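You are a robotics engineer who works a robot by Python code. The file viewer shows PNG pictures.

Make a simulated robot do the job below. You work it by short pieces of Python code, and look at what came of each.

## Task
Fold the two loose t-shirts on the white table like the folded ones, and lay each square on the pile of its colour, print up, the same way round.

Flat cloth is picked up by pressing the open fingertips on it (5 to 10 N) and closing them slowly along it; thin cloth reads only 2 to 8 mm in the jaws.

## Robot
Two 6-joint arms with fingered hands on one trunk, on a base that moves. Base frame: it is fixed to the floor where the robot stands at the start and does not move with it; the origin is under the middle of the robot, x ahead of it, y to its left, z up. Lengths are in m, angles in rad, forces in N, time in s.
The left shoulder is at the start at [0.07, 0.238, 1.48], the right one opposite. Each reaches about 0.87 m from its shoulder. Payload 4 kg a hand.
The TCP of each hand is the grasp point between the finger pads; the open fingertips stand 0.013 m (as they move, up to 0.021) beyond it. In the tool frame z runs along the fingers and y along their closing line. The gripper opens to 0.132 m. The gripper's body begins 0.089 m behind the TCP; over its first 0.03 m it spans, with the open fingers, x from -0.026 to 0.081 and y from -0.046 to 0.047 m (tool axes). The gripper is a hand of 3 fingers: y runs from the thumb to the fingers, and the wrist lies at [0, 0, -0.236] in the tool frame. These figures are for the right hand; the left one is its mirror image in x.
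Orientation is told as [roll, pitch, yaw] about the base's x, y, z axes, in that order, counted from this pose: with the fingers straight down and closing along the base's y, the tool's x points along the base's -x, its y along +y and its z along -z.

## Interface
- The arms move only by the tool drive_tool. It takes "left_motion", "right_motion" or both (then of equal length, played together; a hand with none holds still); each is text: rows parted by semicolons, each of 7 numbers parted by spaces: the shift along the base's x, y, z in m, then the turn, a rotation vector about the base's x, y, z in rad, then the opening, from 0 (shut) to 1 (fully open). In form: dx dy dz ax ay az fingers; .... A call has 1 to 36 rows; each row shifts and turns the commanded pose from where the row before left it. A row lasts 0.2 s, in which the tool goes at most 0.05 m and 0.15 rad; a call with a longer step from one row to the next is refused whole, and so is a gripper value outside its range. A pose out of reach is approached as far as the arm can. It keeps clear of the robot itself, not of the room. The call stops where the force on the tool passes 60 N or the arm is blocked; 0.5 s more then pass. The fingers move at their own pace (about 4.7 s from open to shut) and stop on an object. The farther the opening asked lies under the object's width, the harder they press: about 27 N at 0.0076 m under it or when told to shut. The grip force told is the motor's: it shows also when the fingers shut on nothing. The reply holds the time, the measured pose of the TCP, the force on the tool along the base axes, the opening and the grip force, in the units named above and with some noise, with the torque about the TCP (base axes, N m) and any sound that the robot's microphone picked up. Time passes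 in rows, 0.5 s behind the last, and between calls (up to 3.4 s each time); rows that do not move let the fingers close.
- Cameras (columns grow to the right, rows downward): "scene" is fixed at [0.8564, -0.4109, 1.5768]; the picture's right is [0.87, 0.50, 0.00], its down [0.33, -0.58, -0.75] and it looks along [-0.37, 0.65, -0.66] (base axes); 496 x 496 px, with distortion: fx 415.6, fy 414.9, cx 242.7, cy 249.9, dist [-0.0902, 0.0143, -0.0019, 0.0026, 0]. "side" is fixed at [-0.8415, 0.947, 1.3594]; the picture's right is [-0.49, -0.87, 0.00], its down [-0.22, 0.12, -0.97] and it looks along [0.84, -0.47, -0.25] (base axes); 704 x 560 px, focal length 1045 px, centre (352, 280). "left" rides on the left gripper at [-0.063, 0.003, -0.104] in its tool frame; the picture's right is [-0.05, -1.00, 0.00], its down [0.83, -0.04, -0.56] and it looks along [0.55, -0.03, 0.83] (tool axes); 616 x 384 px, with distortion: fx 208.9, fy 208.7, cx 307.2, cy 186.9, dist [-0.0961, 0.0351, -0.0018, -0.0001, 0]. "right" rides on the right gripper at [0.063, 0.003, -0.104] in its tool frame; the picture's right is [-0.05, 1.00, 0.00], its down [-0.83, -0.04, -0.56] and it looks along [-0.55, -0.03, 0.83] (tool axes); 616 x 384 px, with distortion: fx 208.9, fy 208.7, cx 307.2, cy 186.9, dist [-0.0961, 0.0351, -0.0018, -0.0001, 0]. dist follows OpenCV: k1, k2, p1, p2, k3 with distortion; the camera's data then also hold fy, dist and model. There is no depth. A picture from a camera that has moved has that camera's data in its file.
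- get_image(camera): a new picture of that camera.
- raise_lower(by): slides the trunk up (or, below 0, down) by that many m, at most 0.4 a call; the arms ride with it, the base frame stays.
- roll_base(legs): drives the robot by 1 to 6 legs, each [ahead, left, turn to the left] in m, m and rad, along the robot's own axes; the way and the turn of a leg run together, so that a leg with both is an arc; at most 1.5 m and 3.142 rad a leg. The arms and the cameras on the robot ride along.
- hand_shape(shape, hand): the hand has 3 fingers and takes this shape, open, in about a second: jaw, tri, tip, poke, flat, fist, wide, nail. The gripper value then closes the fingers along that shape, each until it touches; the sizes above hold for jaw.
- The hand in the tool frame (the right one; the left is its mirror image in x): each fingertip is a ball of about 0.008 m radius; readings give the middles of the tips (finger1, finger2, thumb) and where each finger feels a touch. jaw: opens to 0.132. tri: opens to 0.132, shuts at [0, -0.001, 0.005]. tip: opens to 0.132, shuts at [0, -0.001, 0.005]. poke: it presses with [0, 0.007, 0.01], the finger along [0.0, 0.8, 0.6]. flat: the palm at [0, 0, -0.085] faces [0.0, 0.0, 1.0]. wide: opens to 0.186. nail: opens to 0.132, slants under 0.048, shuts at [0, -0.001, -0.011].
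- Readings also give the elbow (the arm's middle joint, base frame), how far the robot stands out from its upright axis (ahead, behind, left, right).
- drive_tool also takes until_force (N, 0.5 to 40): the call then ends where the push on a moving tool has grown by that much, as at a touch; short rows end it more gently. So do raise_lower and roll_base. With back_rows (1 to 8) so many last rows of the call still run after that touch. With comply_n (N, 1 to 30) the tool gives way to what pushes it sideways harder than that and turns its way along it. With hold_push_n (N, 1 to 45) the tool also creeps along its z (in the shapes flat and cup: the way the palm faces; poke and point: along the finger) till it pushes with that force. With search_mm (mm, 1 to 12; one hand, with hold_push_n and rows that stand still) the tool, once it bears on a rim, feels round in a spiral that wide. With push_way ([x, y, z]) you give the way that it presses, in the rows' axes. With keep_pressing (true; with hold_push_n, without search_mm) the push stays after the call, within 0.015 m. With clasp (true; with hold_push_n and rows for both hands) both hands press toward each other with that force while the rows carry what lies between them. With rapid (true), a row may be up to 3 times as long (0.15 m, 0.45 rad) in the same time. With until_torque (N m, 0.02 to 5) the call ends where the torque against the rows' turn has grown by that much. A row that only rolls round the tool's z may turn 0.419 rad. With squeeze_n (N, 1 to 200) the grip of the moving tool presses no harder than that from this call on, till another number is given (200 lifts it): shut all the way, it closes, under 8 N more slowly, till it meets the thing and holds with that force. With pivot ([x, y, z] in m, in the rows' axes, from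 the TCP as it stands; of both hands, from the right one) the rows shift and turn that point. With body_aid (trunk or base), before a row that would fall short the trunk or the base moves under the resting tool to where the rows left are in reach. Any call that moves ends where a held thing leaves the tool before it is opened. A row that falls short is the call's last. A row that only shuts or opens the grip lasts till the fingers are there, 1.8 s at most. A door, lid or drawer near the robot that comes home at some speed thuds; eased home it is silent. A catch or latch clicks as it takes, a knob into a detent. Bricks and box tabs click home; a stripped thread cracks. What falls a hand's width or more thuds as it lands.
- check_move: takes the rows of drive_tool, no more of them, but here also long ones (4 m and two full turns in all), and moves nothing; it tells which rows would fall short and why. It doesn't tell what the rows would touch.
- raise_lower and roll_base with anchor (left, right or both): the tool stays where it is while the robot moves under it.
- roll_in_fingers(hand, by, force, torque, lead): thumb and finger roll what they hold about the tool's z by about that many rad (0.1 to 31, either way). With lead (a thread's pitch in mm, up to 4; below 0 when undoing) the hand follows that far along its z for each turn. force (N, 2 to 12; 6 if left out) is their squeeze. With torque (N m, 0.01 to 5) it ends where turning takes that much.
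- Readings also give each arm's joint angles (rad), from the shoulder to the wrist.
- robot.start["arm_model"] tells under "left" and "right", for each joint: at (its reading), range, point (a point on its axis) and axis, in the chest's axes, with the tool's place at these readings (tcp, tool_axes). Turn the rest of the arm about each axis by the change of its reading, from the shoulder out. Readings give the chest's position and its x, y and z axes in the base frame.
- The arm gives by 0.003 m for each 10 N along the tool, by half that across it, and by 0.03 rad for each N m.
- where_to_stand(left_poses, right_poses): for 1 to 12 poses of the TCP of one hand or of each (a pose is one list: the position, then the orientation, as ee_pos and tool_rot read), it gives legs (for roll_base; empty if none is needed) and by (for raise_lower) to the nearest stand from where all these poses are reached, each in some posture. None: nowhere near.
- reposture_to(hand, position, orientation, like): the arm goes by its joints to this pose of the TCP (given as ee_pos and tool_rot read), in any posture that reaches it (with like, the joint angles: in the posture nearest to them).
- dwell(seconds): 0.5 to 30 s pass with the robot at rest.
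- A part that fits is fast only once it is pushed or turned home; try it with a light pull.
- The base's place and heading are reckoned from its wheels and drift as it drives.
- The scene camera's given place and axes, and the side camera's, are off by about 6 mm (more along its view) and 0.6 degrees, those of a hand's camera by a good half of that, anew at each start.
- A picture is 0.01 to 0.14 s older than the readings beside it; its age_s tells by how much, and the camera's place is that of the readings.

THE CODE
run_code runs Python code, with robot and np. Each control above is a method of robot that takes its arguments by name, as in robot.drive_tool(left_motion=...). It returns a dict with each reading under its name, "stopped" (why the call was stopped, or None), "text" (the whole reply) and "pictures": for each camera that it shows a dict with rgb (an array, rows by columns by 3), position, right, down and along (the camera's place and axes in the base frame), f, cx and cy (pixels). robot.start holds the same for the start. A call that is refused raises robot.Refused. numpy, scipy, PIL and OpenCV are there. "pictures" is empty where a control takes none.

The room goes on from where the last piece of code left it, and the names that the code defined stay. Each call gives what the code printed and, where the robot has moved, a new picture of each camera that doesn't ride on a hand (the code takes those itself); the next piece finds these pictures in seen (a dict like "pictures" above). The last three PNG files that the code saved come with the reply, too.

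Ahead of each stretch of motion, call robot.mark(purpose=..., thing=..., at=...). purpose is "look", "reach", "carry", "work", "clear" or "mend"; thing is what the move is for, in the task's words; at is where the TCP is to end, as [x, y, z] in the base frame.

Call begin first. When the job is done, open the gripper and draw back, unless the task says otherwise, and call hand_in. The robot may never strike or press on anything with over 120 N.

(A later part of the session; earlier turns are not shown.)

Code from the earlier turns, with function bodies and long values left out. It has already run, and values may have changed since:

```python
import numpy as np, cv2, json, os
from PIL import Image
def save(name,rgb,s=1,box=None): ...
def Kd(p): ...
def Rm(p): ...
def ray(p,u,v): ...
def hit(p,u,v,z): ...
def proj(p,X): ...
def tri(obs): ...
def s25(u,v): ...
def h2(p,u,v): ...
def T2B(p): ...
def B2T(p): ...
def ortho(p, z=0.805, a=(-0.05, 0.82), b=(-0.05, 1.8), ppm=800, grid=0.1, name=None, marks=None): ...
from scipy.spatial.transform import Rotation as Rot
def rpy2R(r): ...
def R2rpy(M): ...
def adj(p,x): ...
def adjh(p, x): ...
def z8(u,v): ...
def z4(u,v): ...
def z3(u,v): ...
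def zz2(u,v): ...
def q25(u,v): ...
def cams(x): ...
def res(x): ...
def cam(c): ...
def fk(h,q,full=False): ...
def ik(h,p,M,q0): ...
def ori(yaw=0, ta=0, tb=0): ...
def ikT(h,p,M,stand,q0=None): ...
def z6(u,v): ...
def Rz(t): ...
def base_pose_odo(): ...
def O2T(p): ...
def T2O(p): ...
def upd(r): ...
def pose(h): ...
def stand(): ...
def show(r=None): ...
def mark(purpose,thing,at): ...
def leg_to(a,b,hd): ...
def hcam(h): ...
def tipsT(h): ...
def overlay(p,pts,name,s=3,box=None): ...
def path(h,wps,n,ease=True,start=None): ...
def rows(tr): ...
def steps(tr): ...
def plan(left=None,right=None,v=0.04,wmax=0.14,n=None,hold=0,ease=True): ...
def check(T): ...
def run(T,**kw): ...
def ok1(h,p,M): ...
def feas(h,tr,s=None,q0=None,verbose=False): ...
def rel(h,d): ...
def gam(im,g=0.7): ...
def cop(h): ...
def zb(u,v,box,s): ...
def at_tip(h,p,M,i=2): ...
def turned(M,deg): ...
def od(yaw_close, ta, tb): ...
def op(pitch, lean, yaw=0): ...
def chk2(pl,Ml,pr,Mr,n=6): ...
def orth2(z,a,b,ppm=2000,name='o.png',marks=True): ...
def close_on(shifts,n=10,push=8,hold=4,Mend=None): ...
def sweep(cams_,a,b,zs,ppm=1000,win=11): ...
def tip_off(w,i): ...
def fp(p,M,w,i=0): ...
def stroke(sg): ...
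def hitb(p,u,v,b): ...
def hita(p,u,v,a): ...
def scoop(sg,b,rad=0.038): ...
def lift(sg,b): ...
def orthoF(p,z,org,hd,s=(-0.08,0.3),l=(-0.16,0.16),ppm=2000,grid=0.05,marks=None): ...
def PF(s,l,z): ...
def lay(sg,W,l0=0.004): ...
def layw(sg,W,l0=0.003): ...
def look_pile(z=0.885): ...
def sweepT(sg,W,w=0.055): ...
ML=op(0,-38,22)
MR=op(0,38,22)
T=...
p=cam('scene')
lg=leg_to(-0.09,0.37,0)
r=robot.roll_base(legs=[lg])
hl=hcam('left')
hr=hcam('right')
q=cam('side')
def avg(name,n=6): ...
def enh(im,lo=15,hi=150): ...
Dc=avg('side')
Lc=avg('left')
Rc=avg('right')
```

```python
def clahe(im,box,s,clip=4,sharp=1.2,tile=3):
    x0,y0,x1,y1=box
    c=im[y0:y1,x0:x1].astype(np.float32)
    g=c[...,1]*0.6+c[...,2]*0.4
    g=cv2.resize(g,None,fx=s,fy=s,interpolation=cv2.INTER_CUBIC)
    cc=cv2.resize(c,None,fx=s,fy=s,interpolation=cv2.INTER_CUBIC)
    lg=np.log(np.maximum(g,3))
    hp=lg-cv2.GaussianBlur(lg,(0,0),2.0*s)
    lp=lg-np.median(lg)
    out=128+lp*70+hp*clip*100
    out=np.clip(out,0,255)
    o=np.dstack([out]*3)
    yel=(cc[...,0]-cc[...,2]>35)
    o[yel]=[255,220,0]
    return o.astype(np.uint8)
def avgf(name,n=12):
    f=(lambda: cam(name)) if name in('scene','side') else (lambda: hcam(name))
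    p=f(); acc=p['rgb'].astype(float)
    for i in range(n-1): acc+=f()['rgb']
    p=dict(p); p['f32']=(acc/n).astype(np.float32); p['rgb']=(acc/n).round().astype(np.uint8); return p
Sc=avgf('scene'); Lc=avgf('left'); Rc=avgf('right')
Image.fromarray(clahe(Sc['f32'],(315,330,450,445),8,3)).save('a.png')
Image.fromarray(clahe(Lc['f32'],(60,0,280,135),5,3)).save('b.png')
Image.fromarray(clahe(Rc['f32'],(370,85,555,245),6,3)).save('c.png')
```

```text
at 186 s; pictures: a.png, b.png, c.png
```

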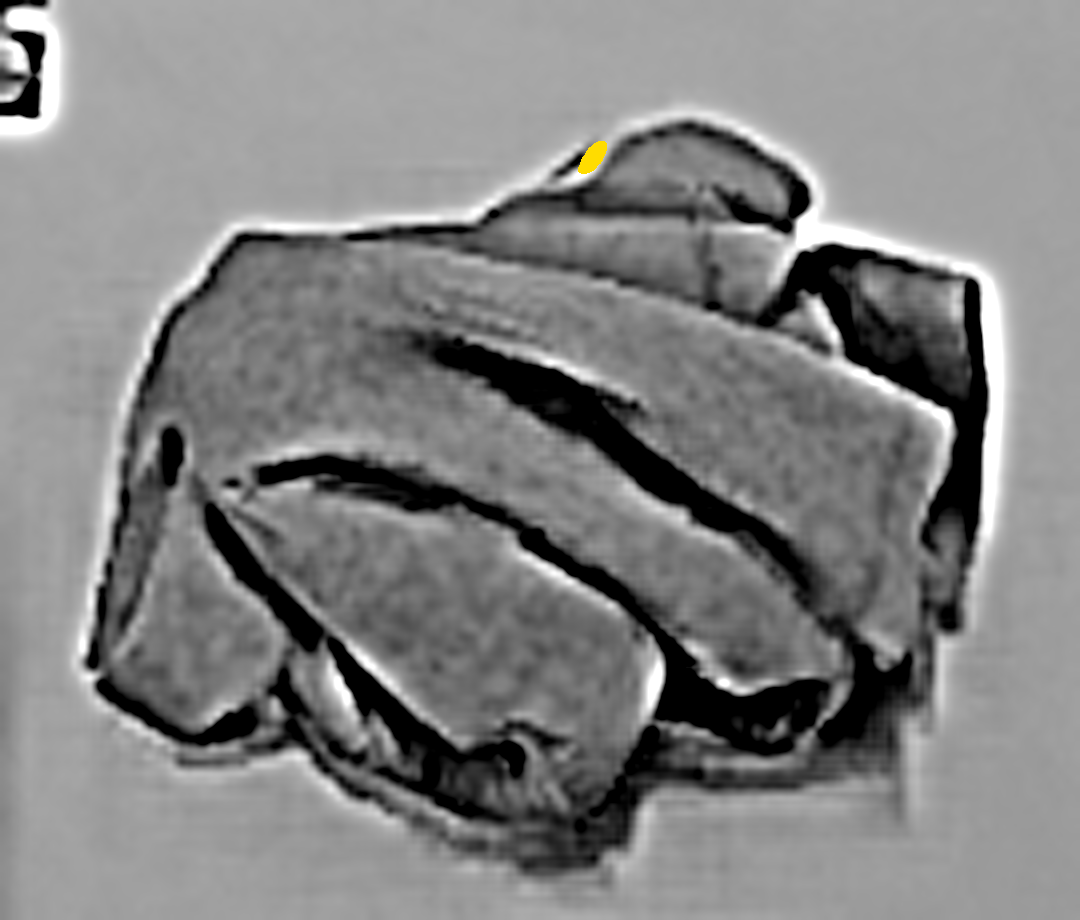

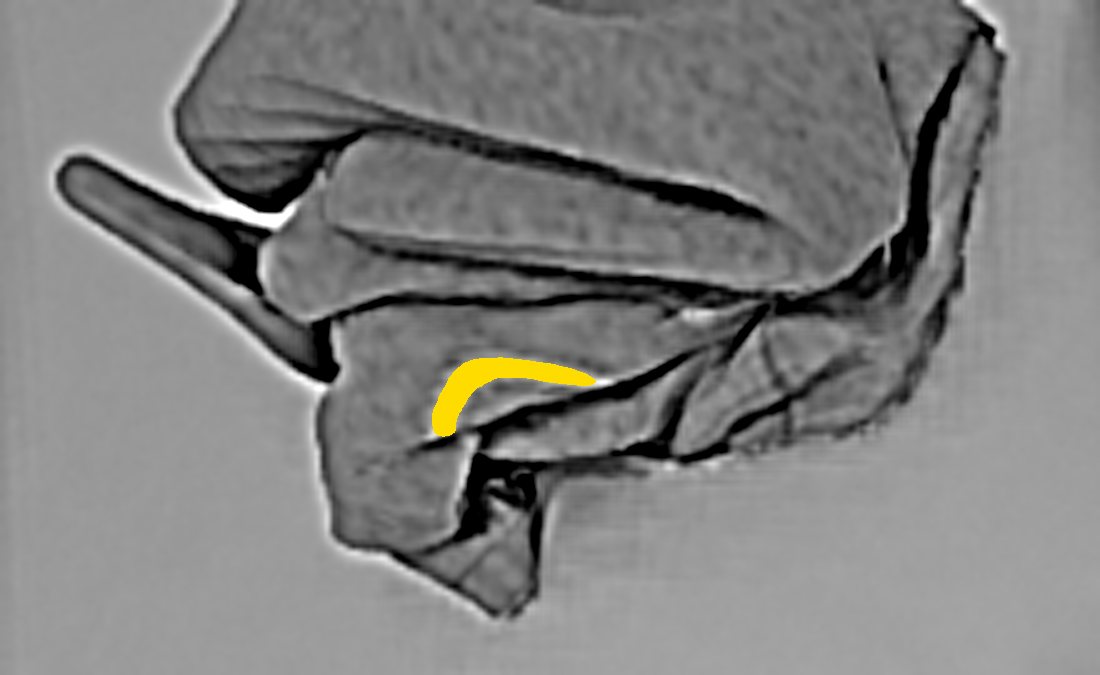

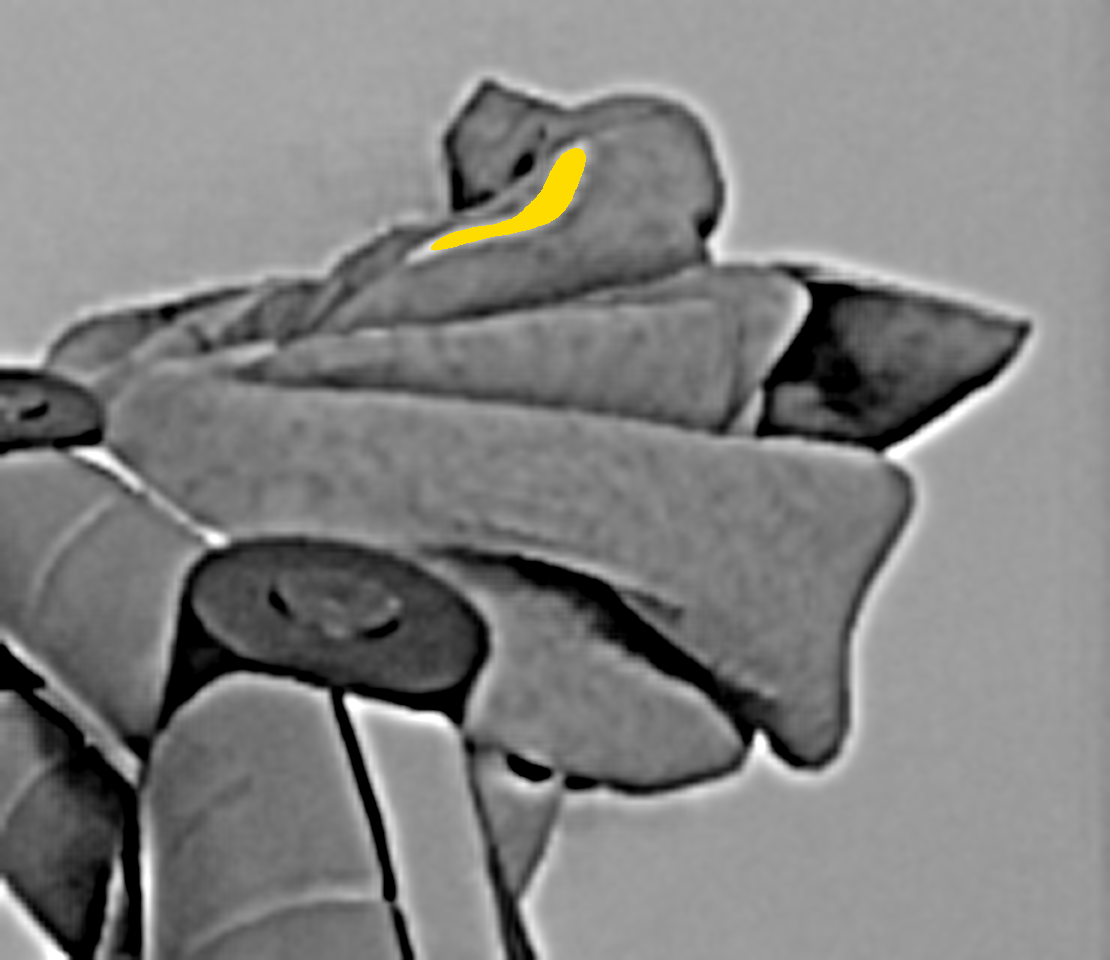

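```python
def T3(obs):
    X=tri(obs)
    if isinstance(X,tuple): 
        print([np.round(x,3) for x in X[1:]],end=' '); X=X[0]
    return np.round(B2T(X),3)
sS=lambda u,v:(Sc,315+u/8-.5,330+v/8-.5)
sL=lambda u,v:(Lc,60+u/5-.5,v/5-.5)
sR=lambda u,v:(Rc,370+u/6-.5,85+v/6-.5)
sD=lambda u,v:(Dc,215+u/7-.5,250+v/7-.5)
print('flap tip',T3([sL(62,172),sR(1028,325)]),T3([sS(975,282),sD(205,120)]),T3([sL(62,172),sR(1028,325),sS(975,282),sD(205,120)]))
print('flap root',T3([sL(325,378),sR(800,268)]),T3([sL(325,378),sS(815,248)]))
print('flap bottom',B2T(hit(*sS(955,625),0.802)))
print('+b corner',T3([sL(503,615),sR(487,82)]))
print('near-right',T3([sL(995,38),sS(92,665)]))
print('top far',T3([sL(180,110),sR(910,480)]), T3([sS(948,420),sR(910,480)]))
print('top far2',T3([sS(885,665),sR(820,768)]))
print('ridge2',T3([sL(262,270),sR(805,295)]))
```

```text
[array([0.001, 0.001])] [array([0., 0.])] [array([0.007, 0.006, 0.006, 0.007])] flap tip [0.635 0.313 0.873] [0.627 0.3   0.874] [0.629 0.308 0.874]
[array([0.007, 0.007])] [array([0.003, 0.003])] flap root [0.618 0.334 0.836] [0.606 0.336 0.833]
flap bottom [0.637 0.248 0.802]
[array([0.001, 0.001])] +b corner [0.576 0.392 0.803]
[array([0.006, 0.006])] near-right [0.431 0.206 0.802]
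[array([0.001, 0.001])] [array([0.006, 0.006])] top far [0.628 0.283 0.858] [0.628 0.28  0.853]
[array([0.008, 0.008])] top far2 [0.609 0.216 0.847]
[array([0.001, 0.001])] ridge2 [0.602 0.323 0.86 ]
at 186 s; pictures: none, as the robot has not moved
```

```python
T=plan(left=[(np.array([0.44,0.55,1.07]),op(10,-30),0.03)],right=[(np.array([0.52,0.255,1.06]),op(8,18,12),0.035)])
c=check(T)
mark('reach','teal t-shirt: free corner',(0.52,0.255,1.06))
r=run(T)
Lc=avgf('left',8); Rc=avgf('right',8)
save('h0.png',gam(np.vstack([Lc['rgb'],Rc['rgb']])),1.7)
```

```text
7 rows: every row is in reach
left fingertips at the last pose, as now bent (base frame): [[0.72, 0.326, 1.074], [0.715, 0.346, 1.062], [0.683, 0.324, 1.063]]
right fingertips at the last pose, as now bent (base frame): [[0.881, 0.101, 1.062], [0.894, 0.083, 1.053], [0.857, 0.073, 1.053]]
left [0.441 0.55  1.069] rpy [ 11. -30. -96.] w 0.0285 gf 0.0 F [-0.503 -1.413 -0.7  ]
right [0.52  0.256 1.06 ] rpy [  8.  18. -75.] w 0.0319 gf 0.1 F [-0.155  0.161 -0.1  ]
stand [-0.09   0.378 -0.578  1.409] t 189.0
at 189 s; pictures: scene, side, h0.png
```

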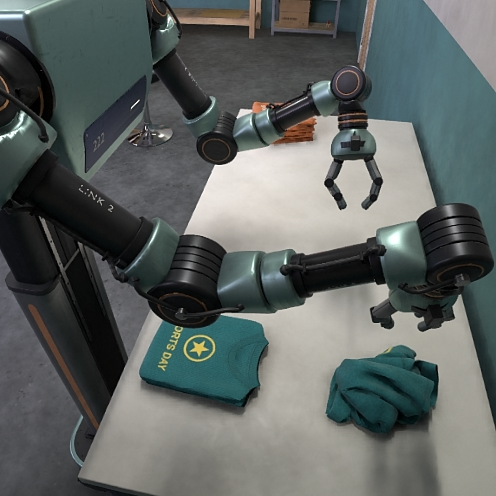

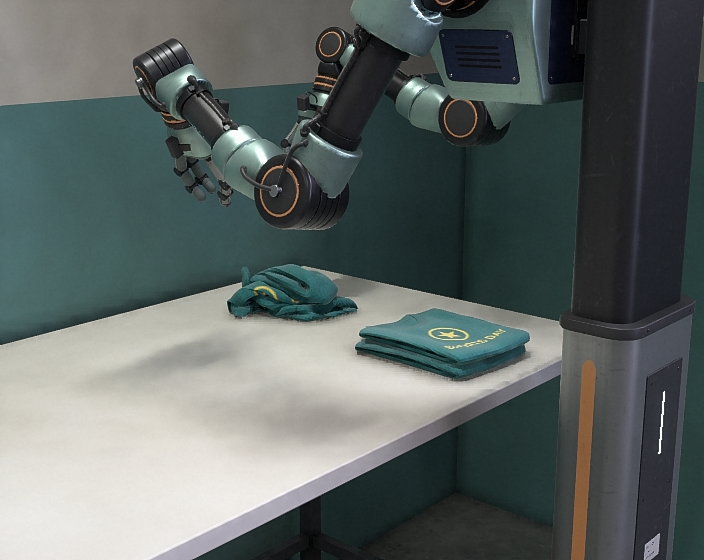

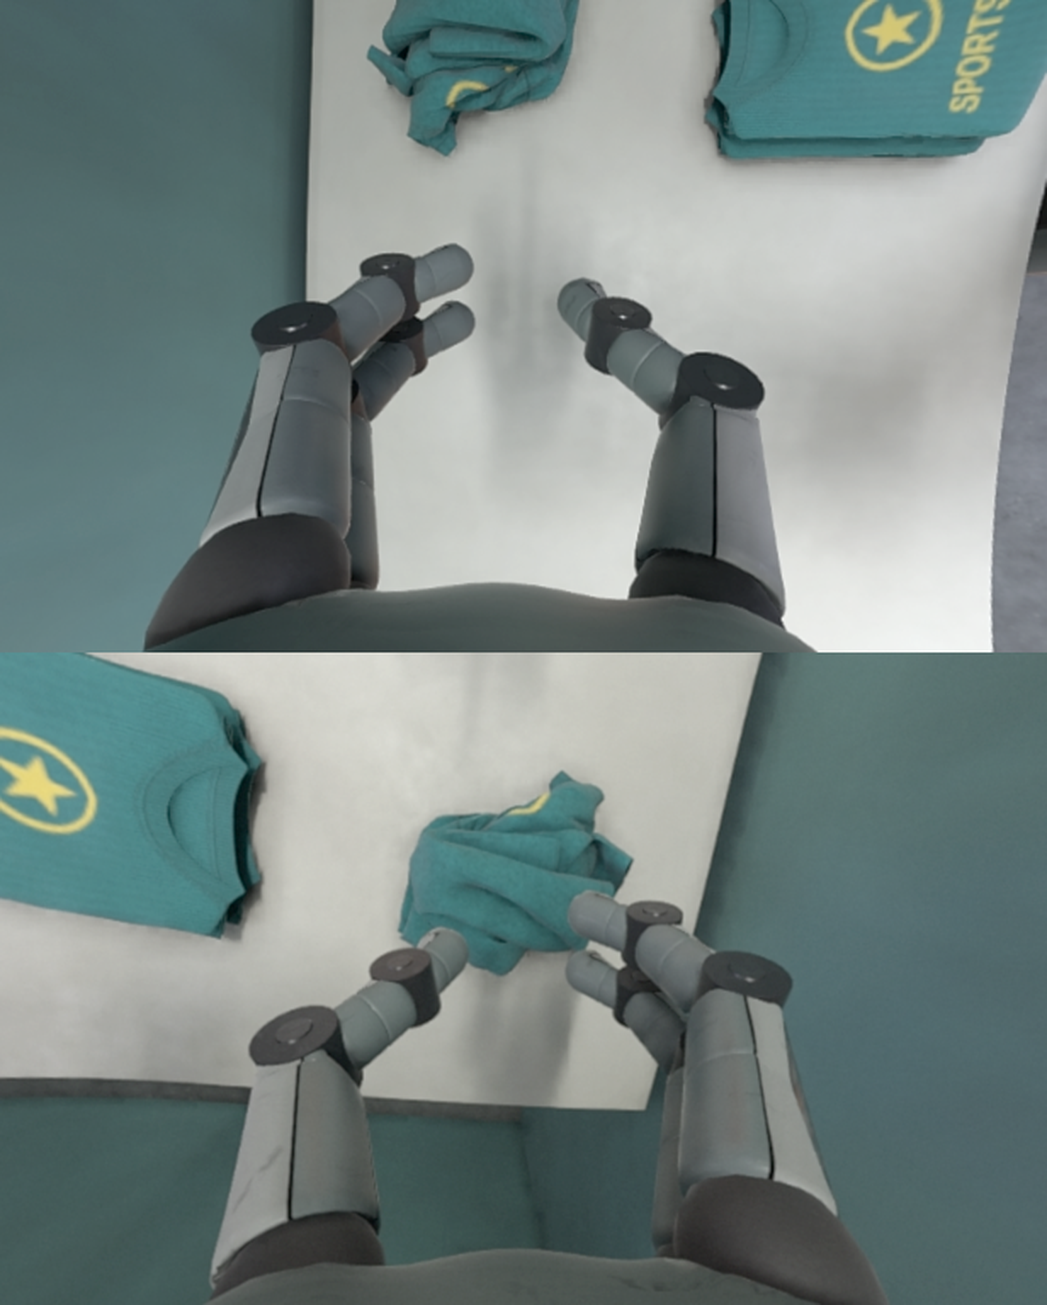

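```python
L0,R0c=Lc,Rc
mark('reach','teal t-shirt: free corner',(0.58,0.255,0.97))
r=robot.roll_base(legs=[[0.06,0,0]]); upd(r); print(r['stopped'])
r=robot.raise_lower(by=-0.09); upd(r); show(r)
Lc=avgf('left',8); Rc=avgf('right',8)
save('h0.png',gam(Rc['rgb']),4,(160,20,440,240))
Image.fromarray(clahe(Rc['f32'],(160,20,440,240),4,3)).save('c.png')
save('h1.png',gam(Lc['rgb']),4,(160,0,440,140))
```

```text
None
left [0.501 0.55  0.98 ] rpy [ 11. -30. -96.] w 0.0285 gf 0.0 F [-0.409 -1.447 -1.   ]
right [0.58  0.256 0.972] rpy [  8.  18. -75.] w 0.0321 gf 0.1 F [-0.188  0.067 -0.2  ]
stand [-0.033  0.378 -0.349  1.319] t 192.3
at 192 s; pictures: scene, side, h0.png, c.png, h1.png
```

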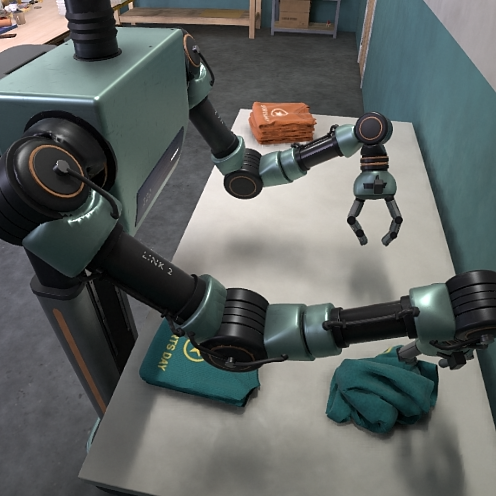

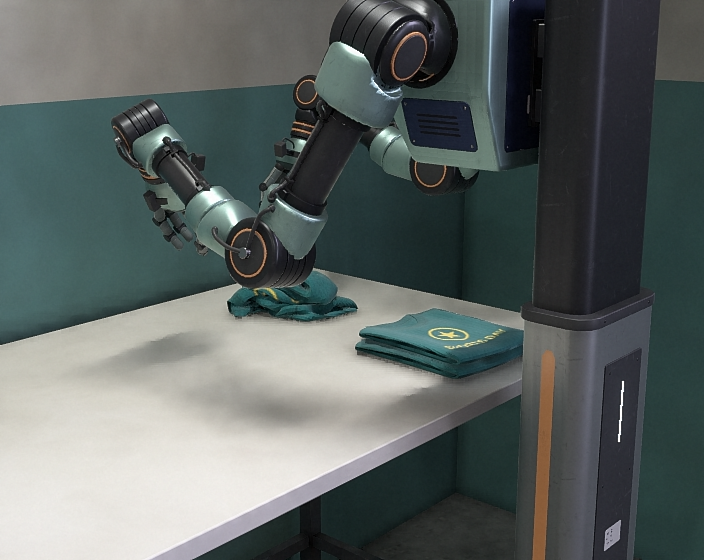

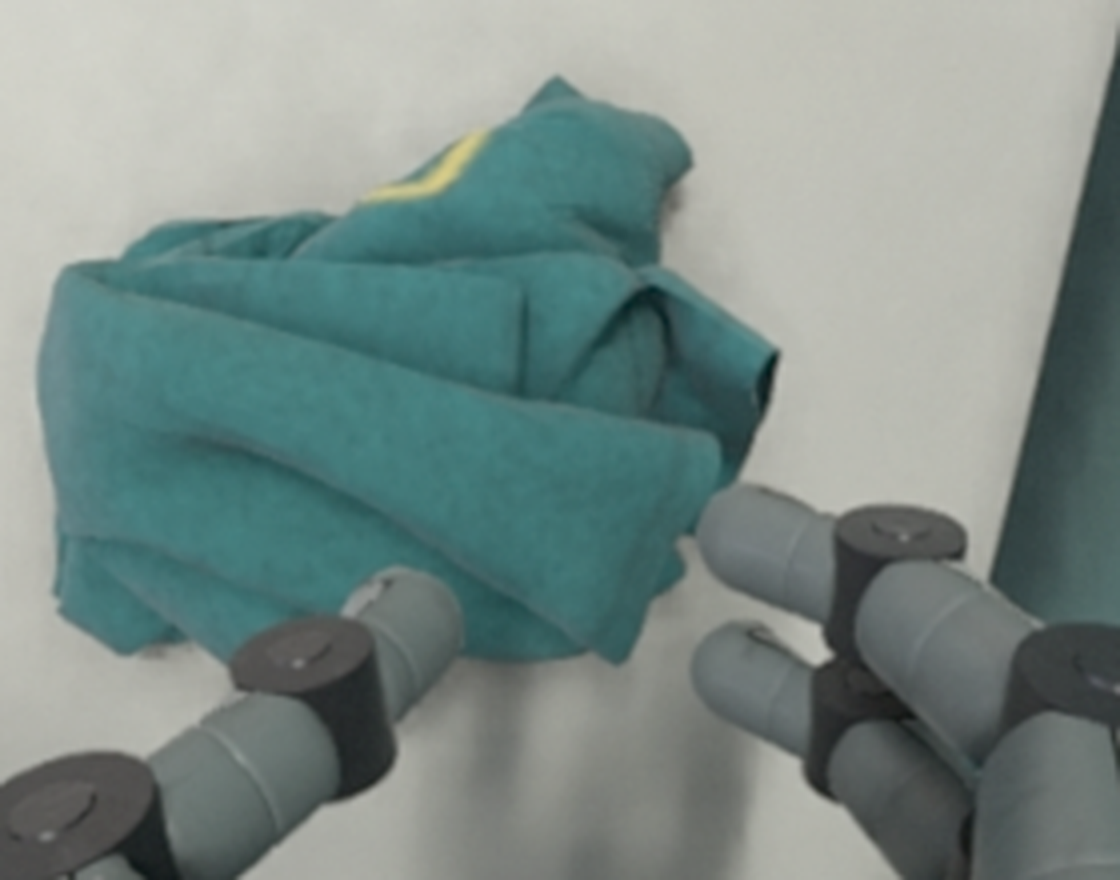

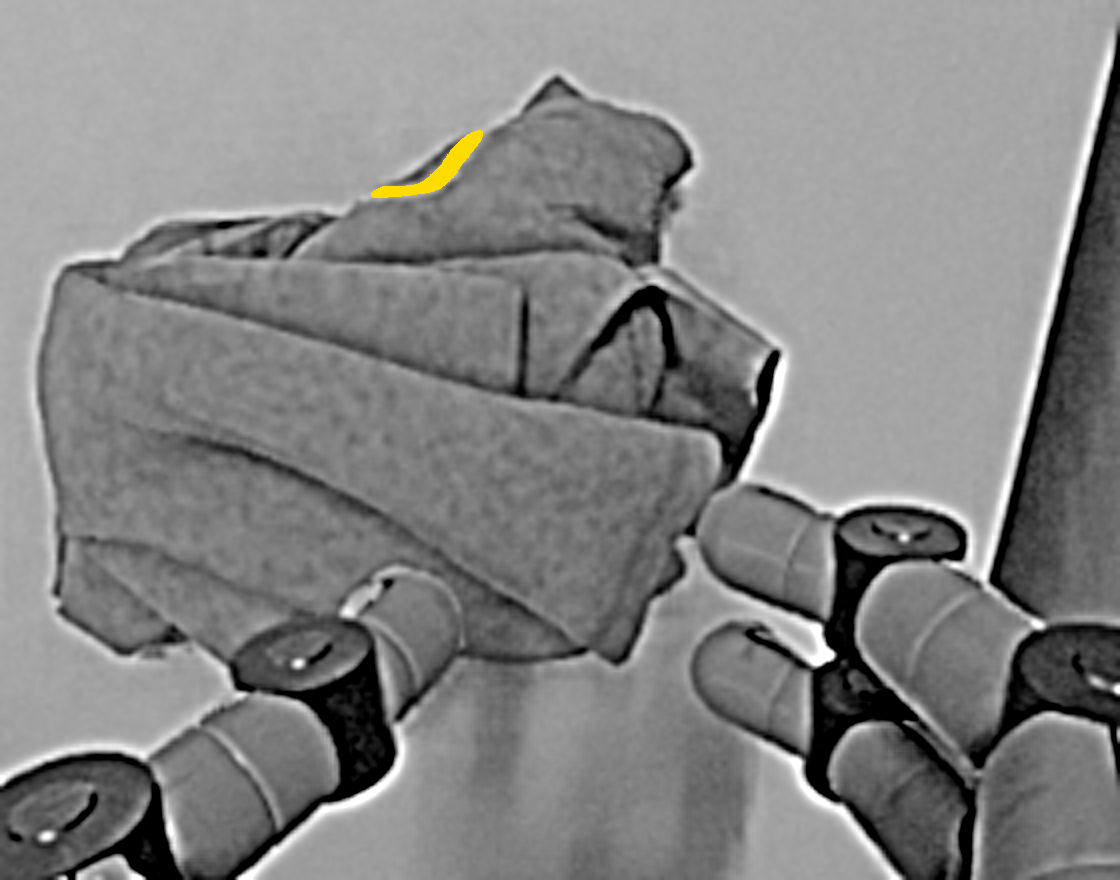

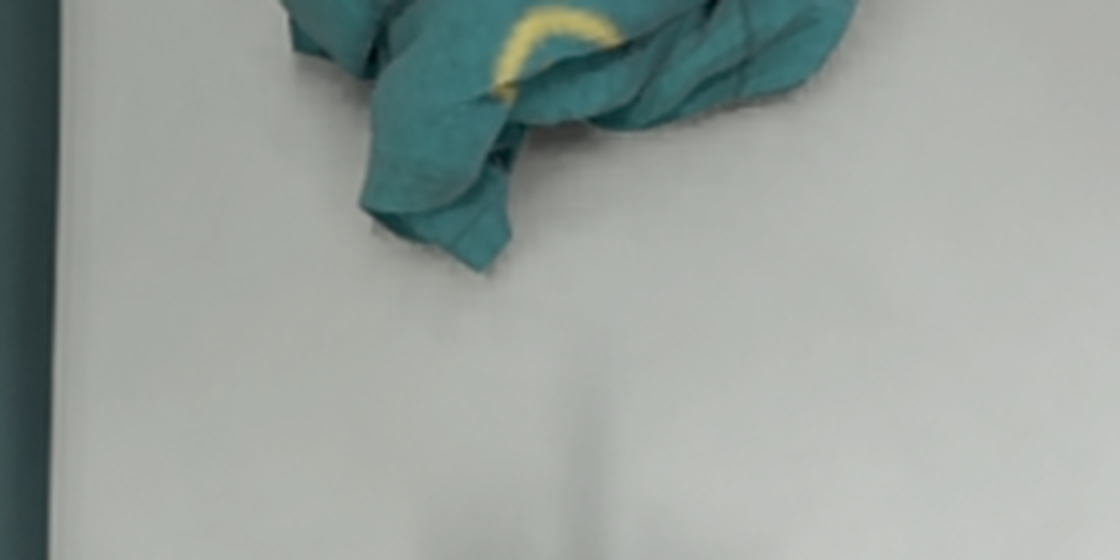

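```python
sR2=lambda u,v:(Rc,160+u/4-.5,20+v/4-.5)
print('tip',T3([sR2(779,350),(R0c,633/1.7-.5,858/1.7-384-.5),(L0,372/1.7-.5,47/1.7-.5)]))
for z in (0.86,0.873,0.88): print(z,B2T(hit(*sR2(779,350),z)).round(3))
print('root',B2T(hit(*sR2(660,268),0.838)).round(3),'hem',B2T(hit(*sR2(718,445),0.858)).round(3),'ridge2',B2T(hit(*sR2(625,268),0.86)).round(3))
im=ortho(Rc,z=0.86,a=(0.54,0.70),b=(0.20,0.40),ppm=4000,grid=0.02,name='o.png')
Mg=op(8,8,22)
tgt=np.array([0.634,0.308,0.858])
for w in (0.025,):
    print([ (tgt+Mg@np.array(t)).round(3) for t in ([0.012,0.008+w/2,0.005],[-0.012,0.008+w/2,0.005],[0,-0.009-w/2,0.004])])
T=plan(right=[(tgt+[-0.006,-0.005,0.055],Mg,0.026),(tgt,Mg,0.026)])
c=check(T)
```

```text
[array([0.002, 0.001, 0.004])] tip [0.633 0.314 0.878]
0.86 [0.642 0.317 0.86 ]
0.873 [0.637 0.315 0.873]
0.88 [0.635 0.313 0.88 ]
root [0.609 0.336 0.838] hem [0.63  0.289 0.858] ridge2 [0.596 0.329 0.86 ]
[array([0.649, 0.327, 0.858]), array([0.658, 0.306, 0.854]), array([0.615, 0.301, 0.851])]
5 rows: every row is in reach
right fingertips at the last pose, as now bent (base frame): [[0.974, 0.195, 0.856], [0.989, 0.177, 0.853], [0.944, 0.152, 0.848]]
at 192 s; pictures: scene, side, o.png
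```

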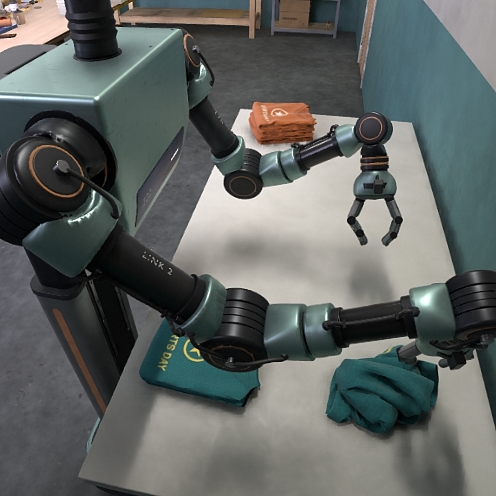

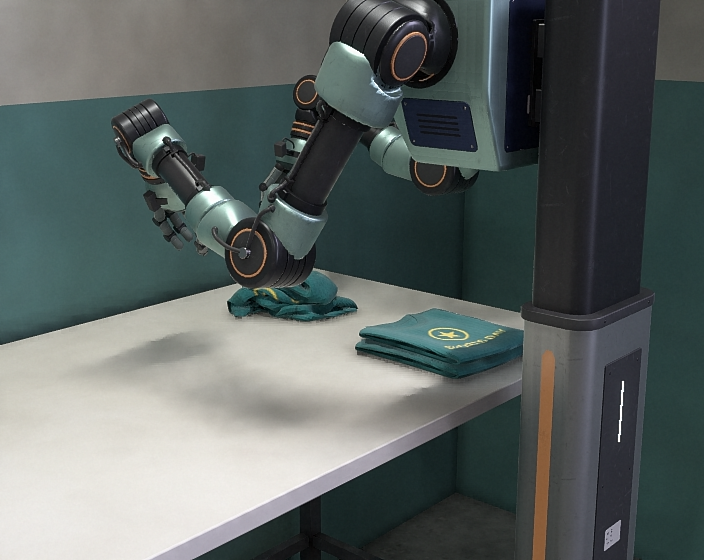

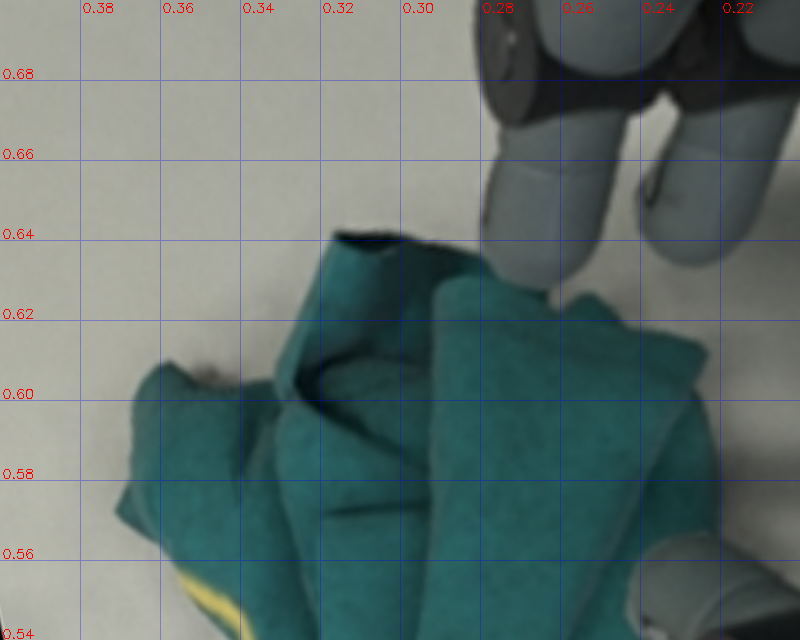

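```python
Mg=op(8,8,22)
T=plan(right=[(np.array([0.628,0.302,0.925]),Mg,0.027),(np.array([0.636,0.314,0.893]),Mg,0.027)],n=6)
c=check(T)
mark('reach','teal t-shirt: sleeve corner',(0.631,0.311,0.854))
r=run(T)
Rc=avgf('right',6)
tp=tipsT('right'); print(tp)
save('h0.png',gam(Rc['rgb']),4,(160,60,440,280))
for z in (0.87,0.876,0.882): print(z,proj(Rc,T2B(np.array([0.635,0.314,z]))))
```

```text
6 rows: every row is in reach
right fingertips at the last pose, as now bent (base frame): [[0.974, 0.202, 0.891], [0.989, 0.184, 0.888], [0.943, 0.159, 0.883]]
left [0.5   0.55  0.979] rpy [ 11. -30. -96.] w 0.0285 gf 0.1 F [-0.47  -1.319 -0.9  ]
right [0.636 0.314 0.892] rpy [  8.   8. -67.] w 0.0268 gf 0.1 F [-0.383 -0.182  0.2  ]
stand [-0.033  0.378 -0.349  1.319] t 194.4
[[0.652 0.334 0.892]
 [0.661 0.312 0.888]
 [0.616 0.307 0.884]]
0.87 [[296.155 163.326]]
0.876 [[296.975 166.311]]
0.882 [[297.863 169.545]]
at 194 s; pictures: scene, side, h0.png
```

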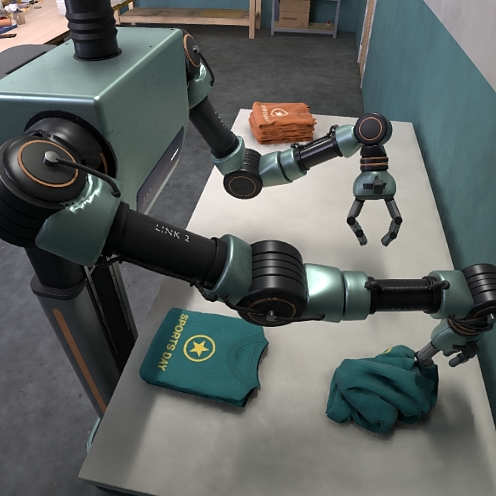

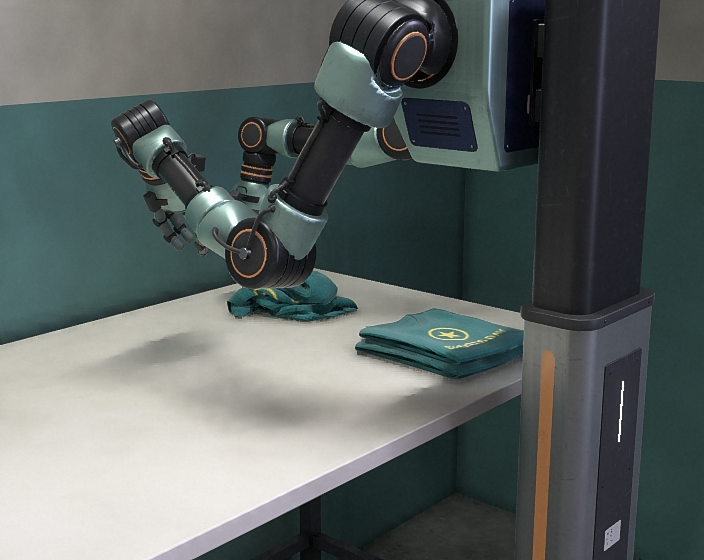

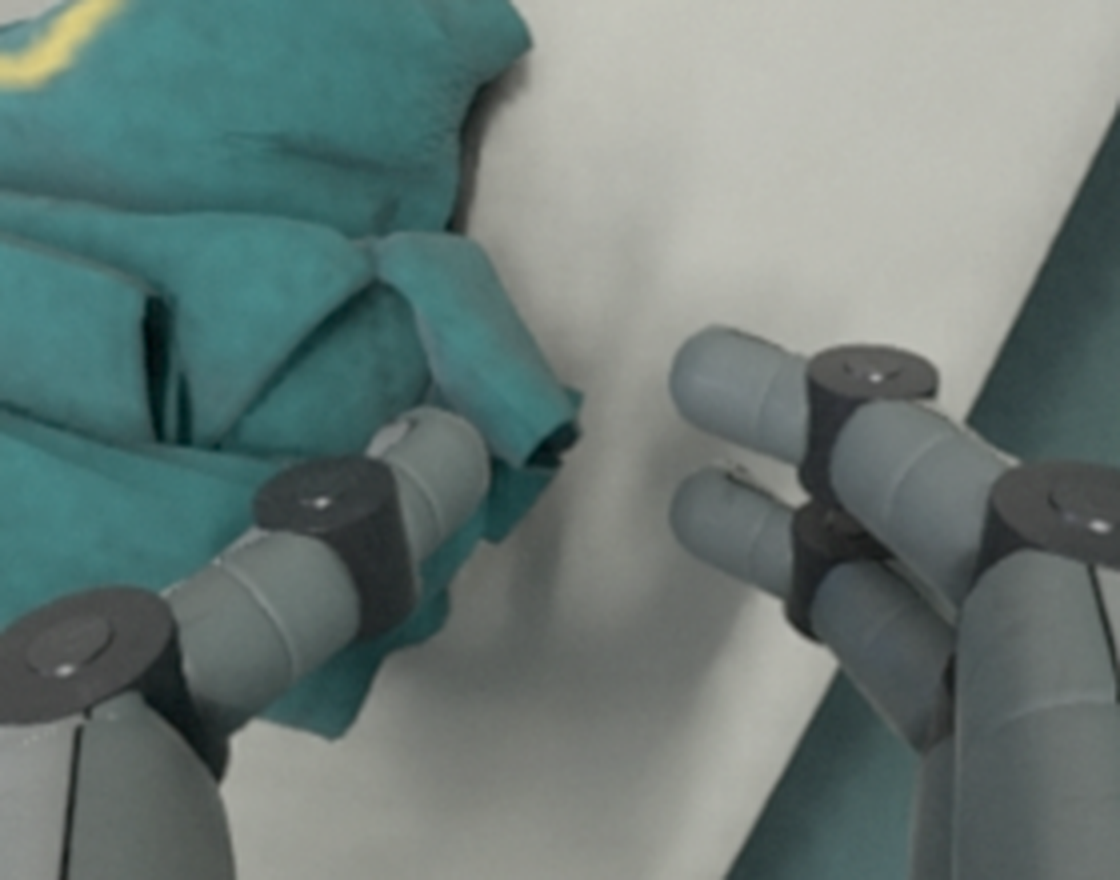

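```python
T=plan(right=[(np.array([0.632,0.312,0.875]),Mg,0.029),(np.array([0.630,0.310,0.857]),Mg,0.027)],n=4)
r=run(T)
Rc=avgf('right',4); save('h0.png',gam(Rc['rgb']),4,(160,60,440,280))
print(cop('right'))
```

```text
left [0.5   0.55  0.979] rpy [ 11. -30. -96.] w 0.0285 gf 0.1 F [-0.564 -1.285 -0.9  ]
right [0.63  0.309 0.857] rpy [  8.   8. -67.] w 0.0267 gf 0.2 F [-0.228 -0.343  0.1  ]
stand [-0.033  0.378 -0.349  1.319] t 195.6
right centre of pressure (da,db) None
None
at 196 s; pictures: scene, side, h0.png
```

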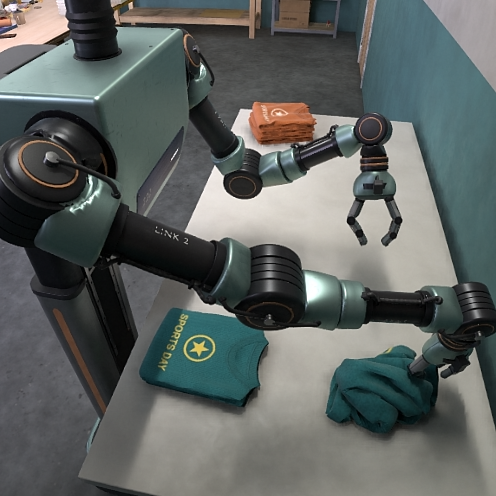

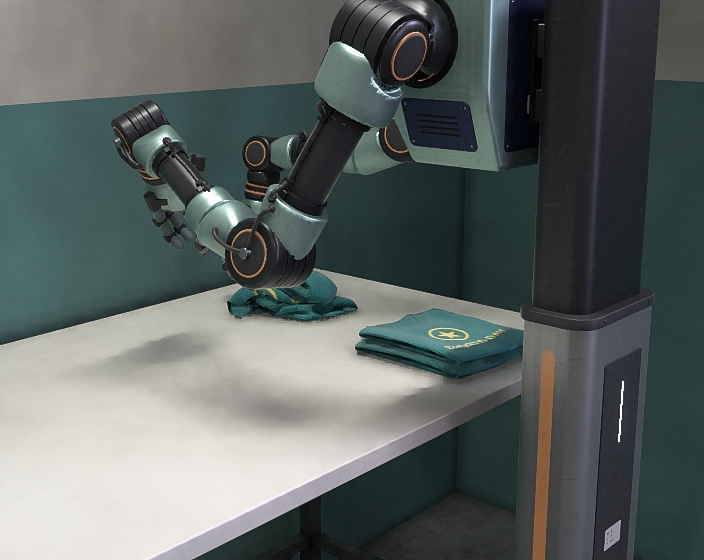

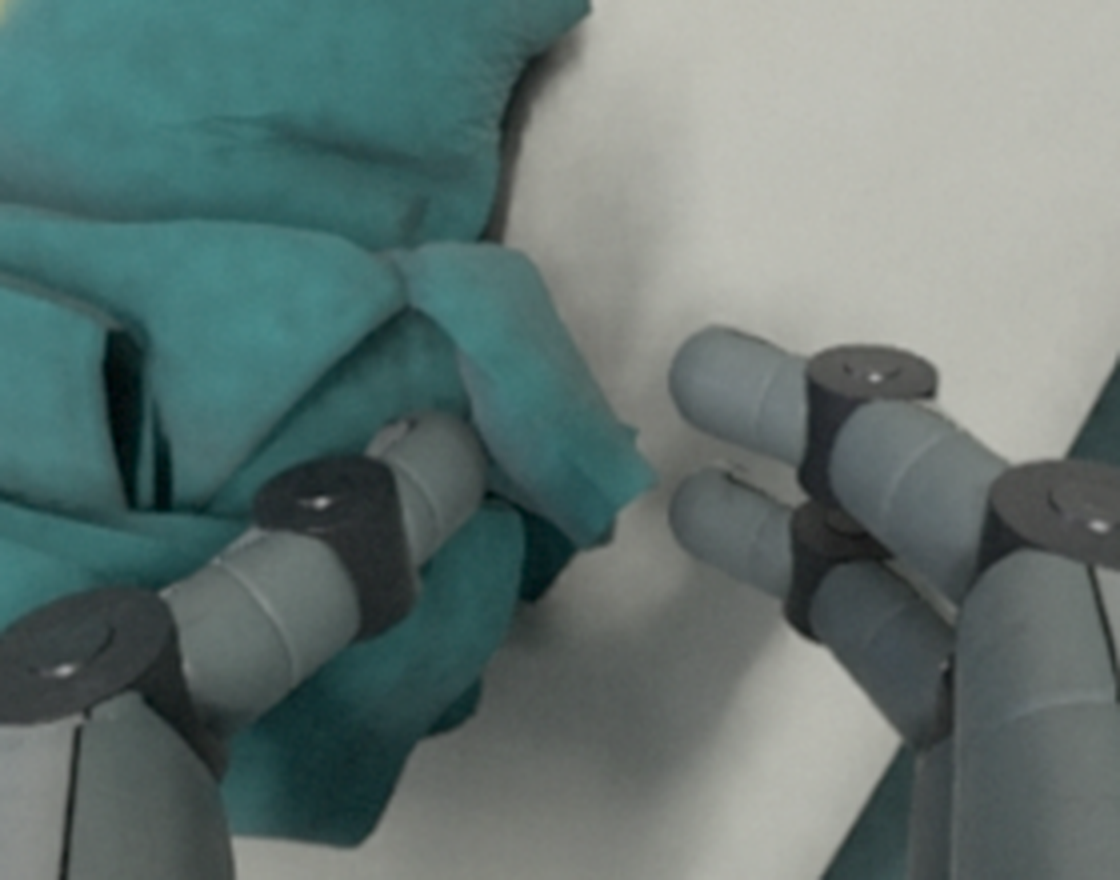

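```python
mark('reach','teal t-shirt: sleeve corner',(0.63,0.31,0.857))
T=plan(right=[(np.array([0.630,0.310,0.857]),Mg,0.0)],n=5,hold=2,ease=False)
r=run(T)
Rc=avgf('right',4); save('h0.png',gam(Rc['rgb']),4,(160,60,440,280))
print(r['text'][:1500])
Tl=plan(right=[(np.array([0.615,0.312,0.95]),op(14,10,18),0),(np.array([0.58,0.32,1.10]),op(35,15,10),0),(np.array([0.56,0.32,1.26]),op(60,20,0),0)],left=[(np.array([0.46,0.62,1.02]),op(25,-40),0.04)],v=0.04)
c=check(Tl)
```

```text
left [0.5   0.55  0.979] rpy [ 11. -30. -96.] w 0.0285 gf 0.1 F [-0.375 -1.352 -0.8  ]
right [0.63  0.31  0.857] rpy [  8.   8. -67.] w 0.0079 gf 27.2 F [-0.195 -0.249 -0.3  ]
stand [-0.033  0.378 -0.349  1.319] t 197.7
t: 197.7
left_ee_pos: [0.756, 0.3518, 0.9789]
left_tool_rot: [0.199, -0.515, -1.326]
left_ft_force: [0.1, -1.4, -0.8]
left_mean force: [0.01, -1.29, -0.83]
left_moment: [0.11, -0.02, 0.08]
left_gripper_width: 0.0285
left_grip_force: 0.1
left_shape: jaw
left_fingertips: [[-0.0123, 0.0236, 0.0047], [0.0117, 0.0227, 0.0053], [-0.0001, -0.024, 0.0039]]
left_joint angles: [0.361, 0.188, 0.0, 1.789, 0.754, -1.89, 0.248]
left_elbow: [0.413, 0.363, 1.036]
right_ee_pos: [0.9585, 0.1699, 0.8566]
right_tool_rot: [0.141, 0.138, -0.827]
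right_ft_force: [-0.1, -0.3, -0.3]
right_mean force: [-0.17, -0.32, -0.19]
right_moment: [0.06, -0.02, -0.01]
right_gripper_width: 0.0079
right_grip_force: 27.2
right_shape: jaw
right_fingertips: [[0.0124, 0.0068, 0.0027], [-0.0117, 0.0051, 0.0029], [-0.0003, -0.0044, -0.0008]]
right_joint angles: [0.894, -0.216, 0.0, 0.581, 0.033, -1.377, -0.239]
right_elbow: [0.684, -0.036, 1.147]
right joints allow a turn about the tool's z of: [3.142, -2.618]
trunk travel left (down, up): [-0.765, 0.175]
robot x, y, heading: [0.3113, 0.0111, 0.336]
stands out: [0.71, 0.27, 0.35, 0.3]
chest position: [0.3174, 0.015, 1.319]
chest axes: [[0.9434, 0.3316, -0.0031], [-0.3316, 0.9434, -0.0005], [0.0028, 0.0016, 1.0]]
13 rows: right hand would fall short: row 5, 6, 7, 8, 9, 10, 11, 12, 13 (row 5: the arm would meet the robot's body; short by 0.019 m and 0.052 rad; the last pose is in reach with the trunk moved by -0.4 m; with body_aid the robot looks for a place from which the rows are in reach)
left fingertips at the last pose, as now bent (base frame): [[0.717, 0.399, 1.034], [0.717, 0.419, 1.02], [0.676, 0.395, 1.008]]
right fingertips at the last pose, as now bent (base frame): [[0.887, 0.168, 1.267], [0.9, 0.148, 1.263], [0.887, 0.154, 1.257]]
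at 199 s; pictures: scene, side, h0.png
```

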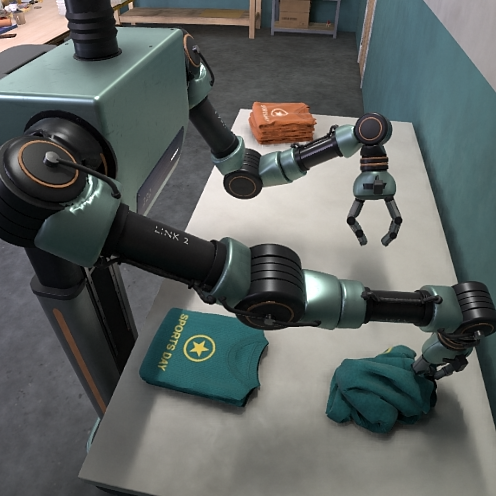

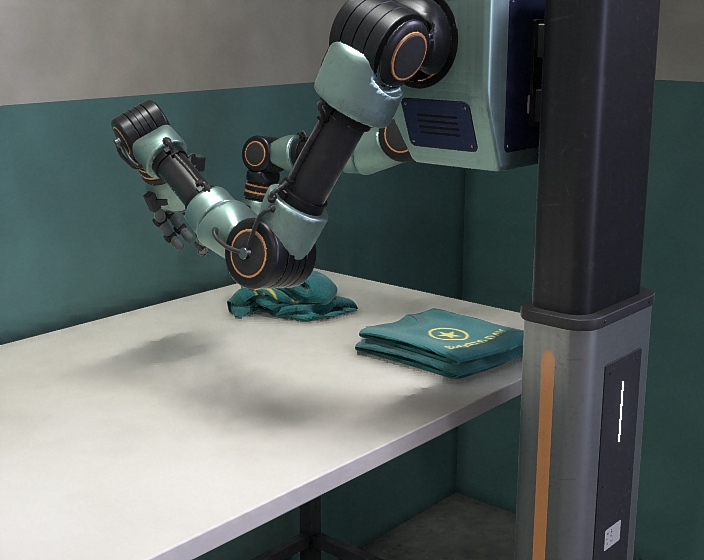

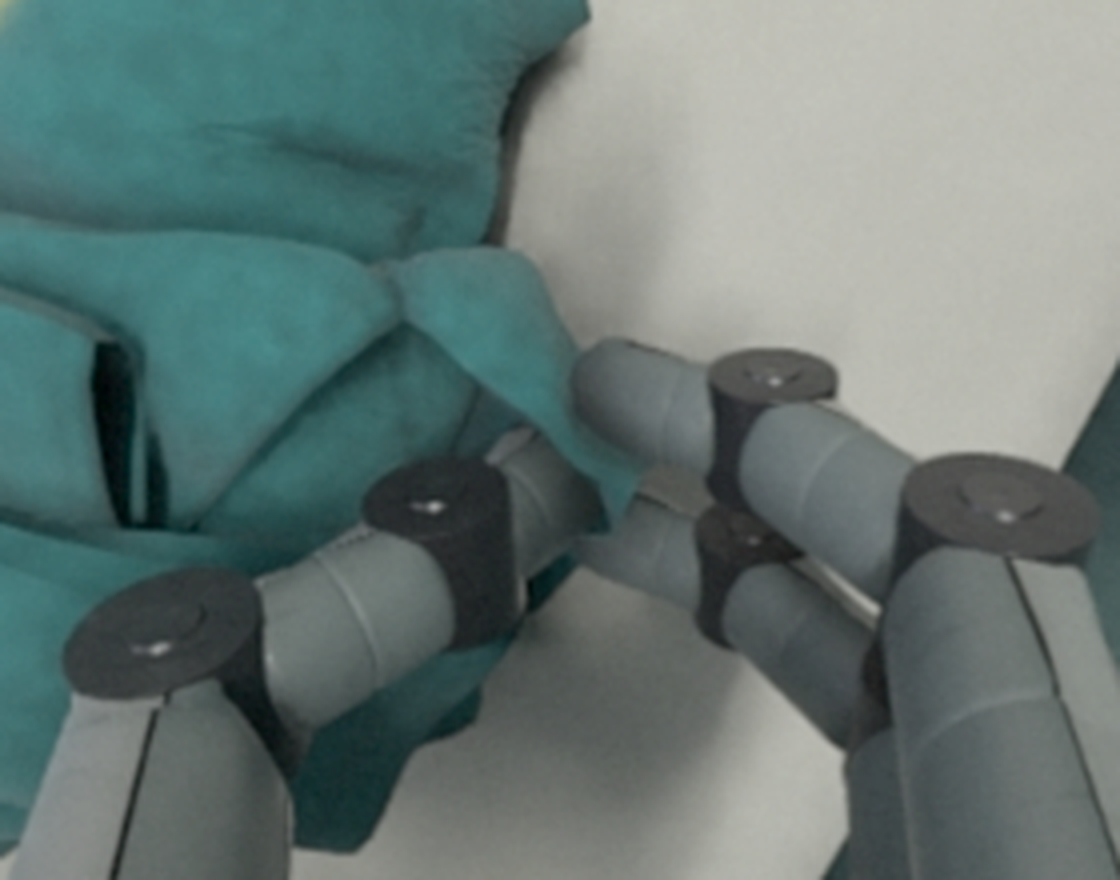

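```python
def oz(z,y):
    z=np.array(z,float); z/=np.linalg.norm(z); y=np.array(y,float); y-=z*(y@z); y/=np.linalg.norm(y)
    return np.column_stack([np.cross(y,z),y,z])
print(op(35,15,10).round(2), op(0,0).round(2))
def oa(el,az,roll=0):
    # el: tilt from straight down (deg); az: heading of the tips (deg, + left); roll 0: fingers on the upper/far side, thumb under/near
    el,az=np.radians([el,az])
    z=np.array([np.sin(el)*np.cos(az),np.sin(el)*np.sin(az),-np.cos(el)])
    y=np.array([np.cos(el)*np.cos(az),np.cos(el)*np.sin(az),np.sin(el)])
    return oz(z,y)@Rot.from_euler('z',roll,degrees=True).as_matrix()
Tl=plan(right=[(np.array([0.62,0.305,0.95]),oa(22,50,25),0),(np.array([0.595,0.305,1.10]),oa(42,48,15),0),(np.array([0.58,0.31,1.26]),oa(62,42,0),0)],left=[(np.array([0.46,0.62,1.0]),op(25,-40),0.04)],v=0.035)
c=check(Tl)
```

```text
[[-0.31  0.81  0.5 ]
 [ 0.93  0.14  0.35]
 [ 0.21  0.57 -0.79]] [[-0.  1.  0.]
 [ 1.  0.  0.]
 [ 0.  0. -1.]]
15 rows: every row is in reach
left fingertips at the last pose, as now bent (base frame): [[0.717, 0.399, 1.014], [0.717, 0.419, 1.0], [0.676, 0.395, 0.988]]
right fingertips at the last pose, as now bent (base frame): [[0.904, 0.164, 1.265], [0.924, 0.152, 1.265], [0.91, 0.151, 1.257]]
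at 199 s; pictures: scene, side
```

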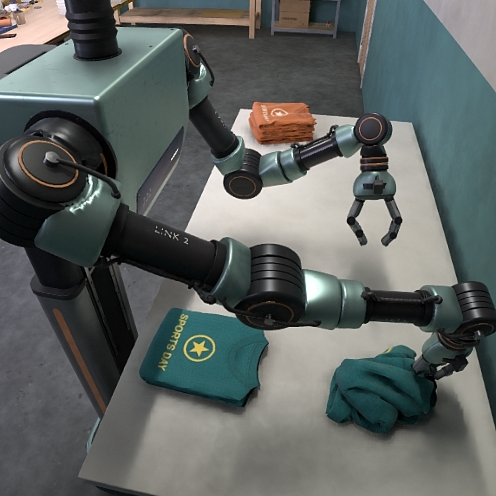

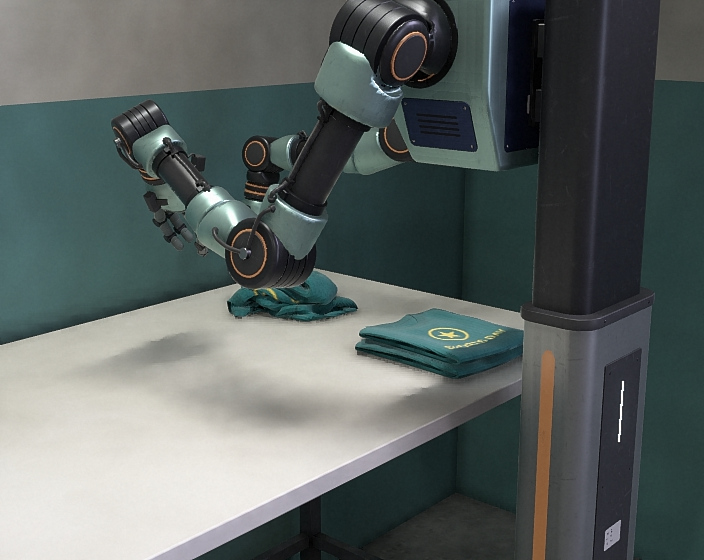

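```python
Tl=plan(right=[(np.array([0.62,0.305,0.95]),oa(22,50,25),0),(np.array([0.595,0.305,1.10]),oa(42,48,15),0),(np.array([0.58,0.31,1.26]),oa(62,42,0),0)],left=[(np.array([0.47,0.57,0.98]),oa(68,-62,-70),0.05)],v=0.035)
c=check(Tl)
if 'fall short' not in (c if isinstance(c,str) else c['text']):
    mark('carry','teal t-shirt: lift it to hang out',(0.58,0.31,1.43))
    r=run(Tl); print(r['stopped'])
    Lc=hcam('left'); save('h0.png',gam(Lc['rgb']),1.6)
```

```text
15 rows: every row is in reach
left fingertips at the last pose, as now bent (base frame): [[0.741, 0.365, 0.997], [0.741, 0.377, 0.976], [0.706, 0.343, 0.972]]
right fingertips at the last pose, as now bent (base frame): [[0.904, 0.164, 1.265], [0.924, 0.152, 1.265], [0.91, 0.151, 1.257]]
left [0.47  0.57  0.981] rpy [  40.  -61. -106.] w 0.0488 gf 0.1 F [ 0.204 -2.408 -1.9  ]
right [0.579 0.31  1.261] rpy [ 62.  -0. -48.] w 0.005 gf 27.4 F [-0.659  0.235 -0.8  ]
stand [-0.033  0.378 -0.349  1.319] t 203.2
None
at 204 s; pictures: scene, side, h0.png
```

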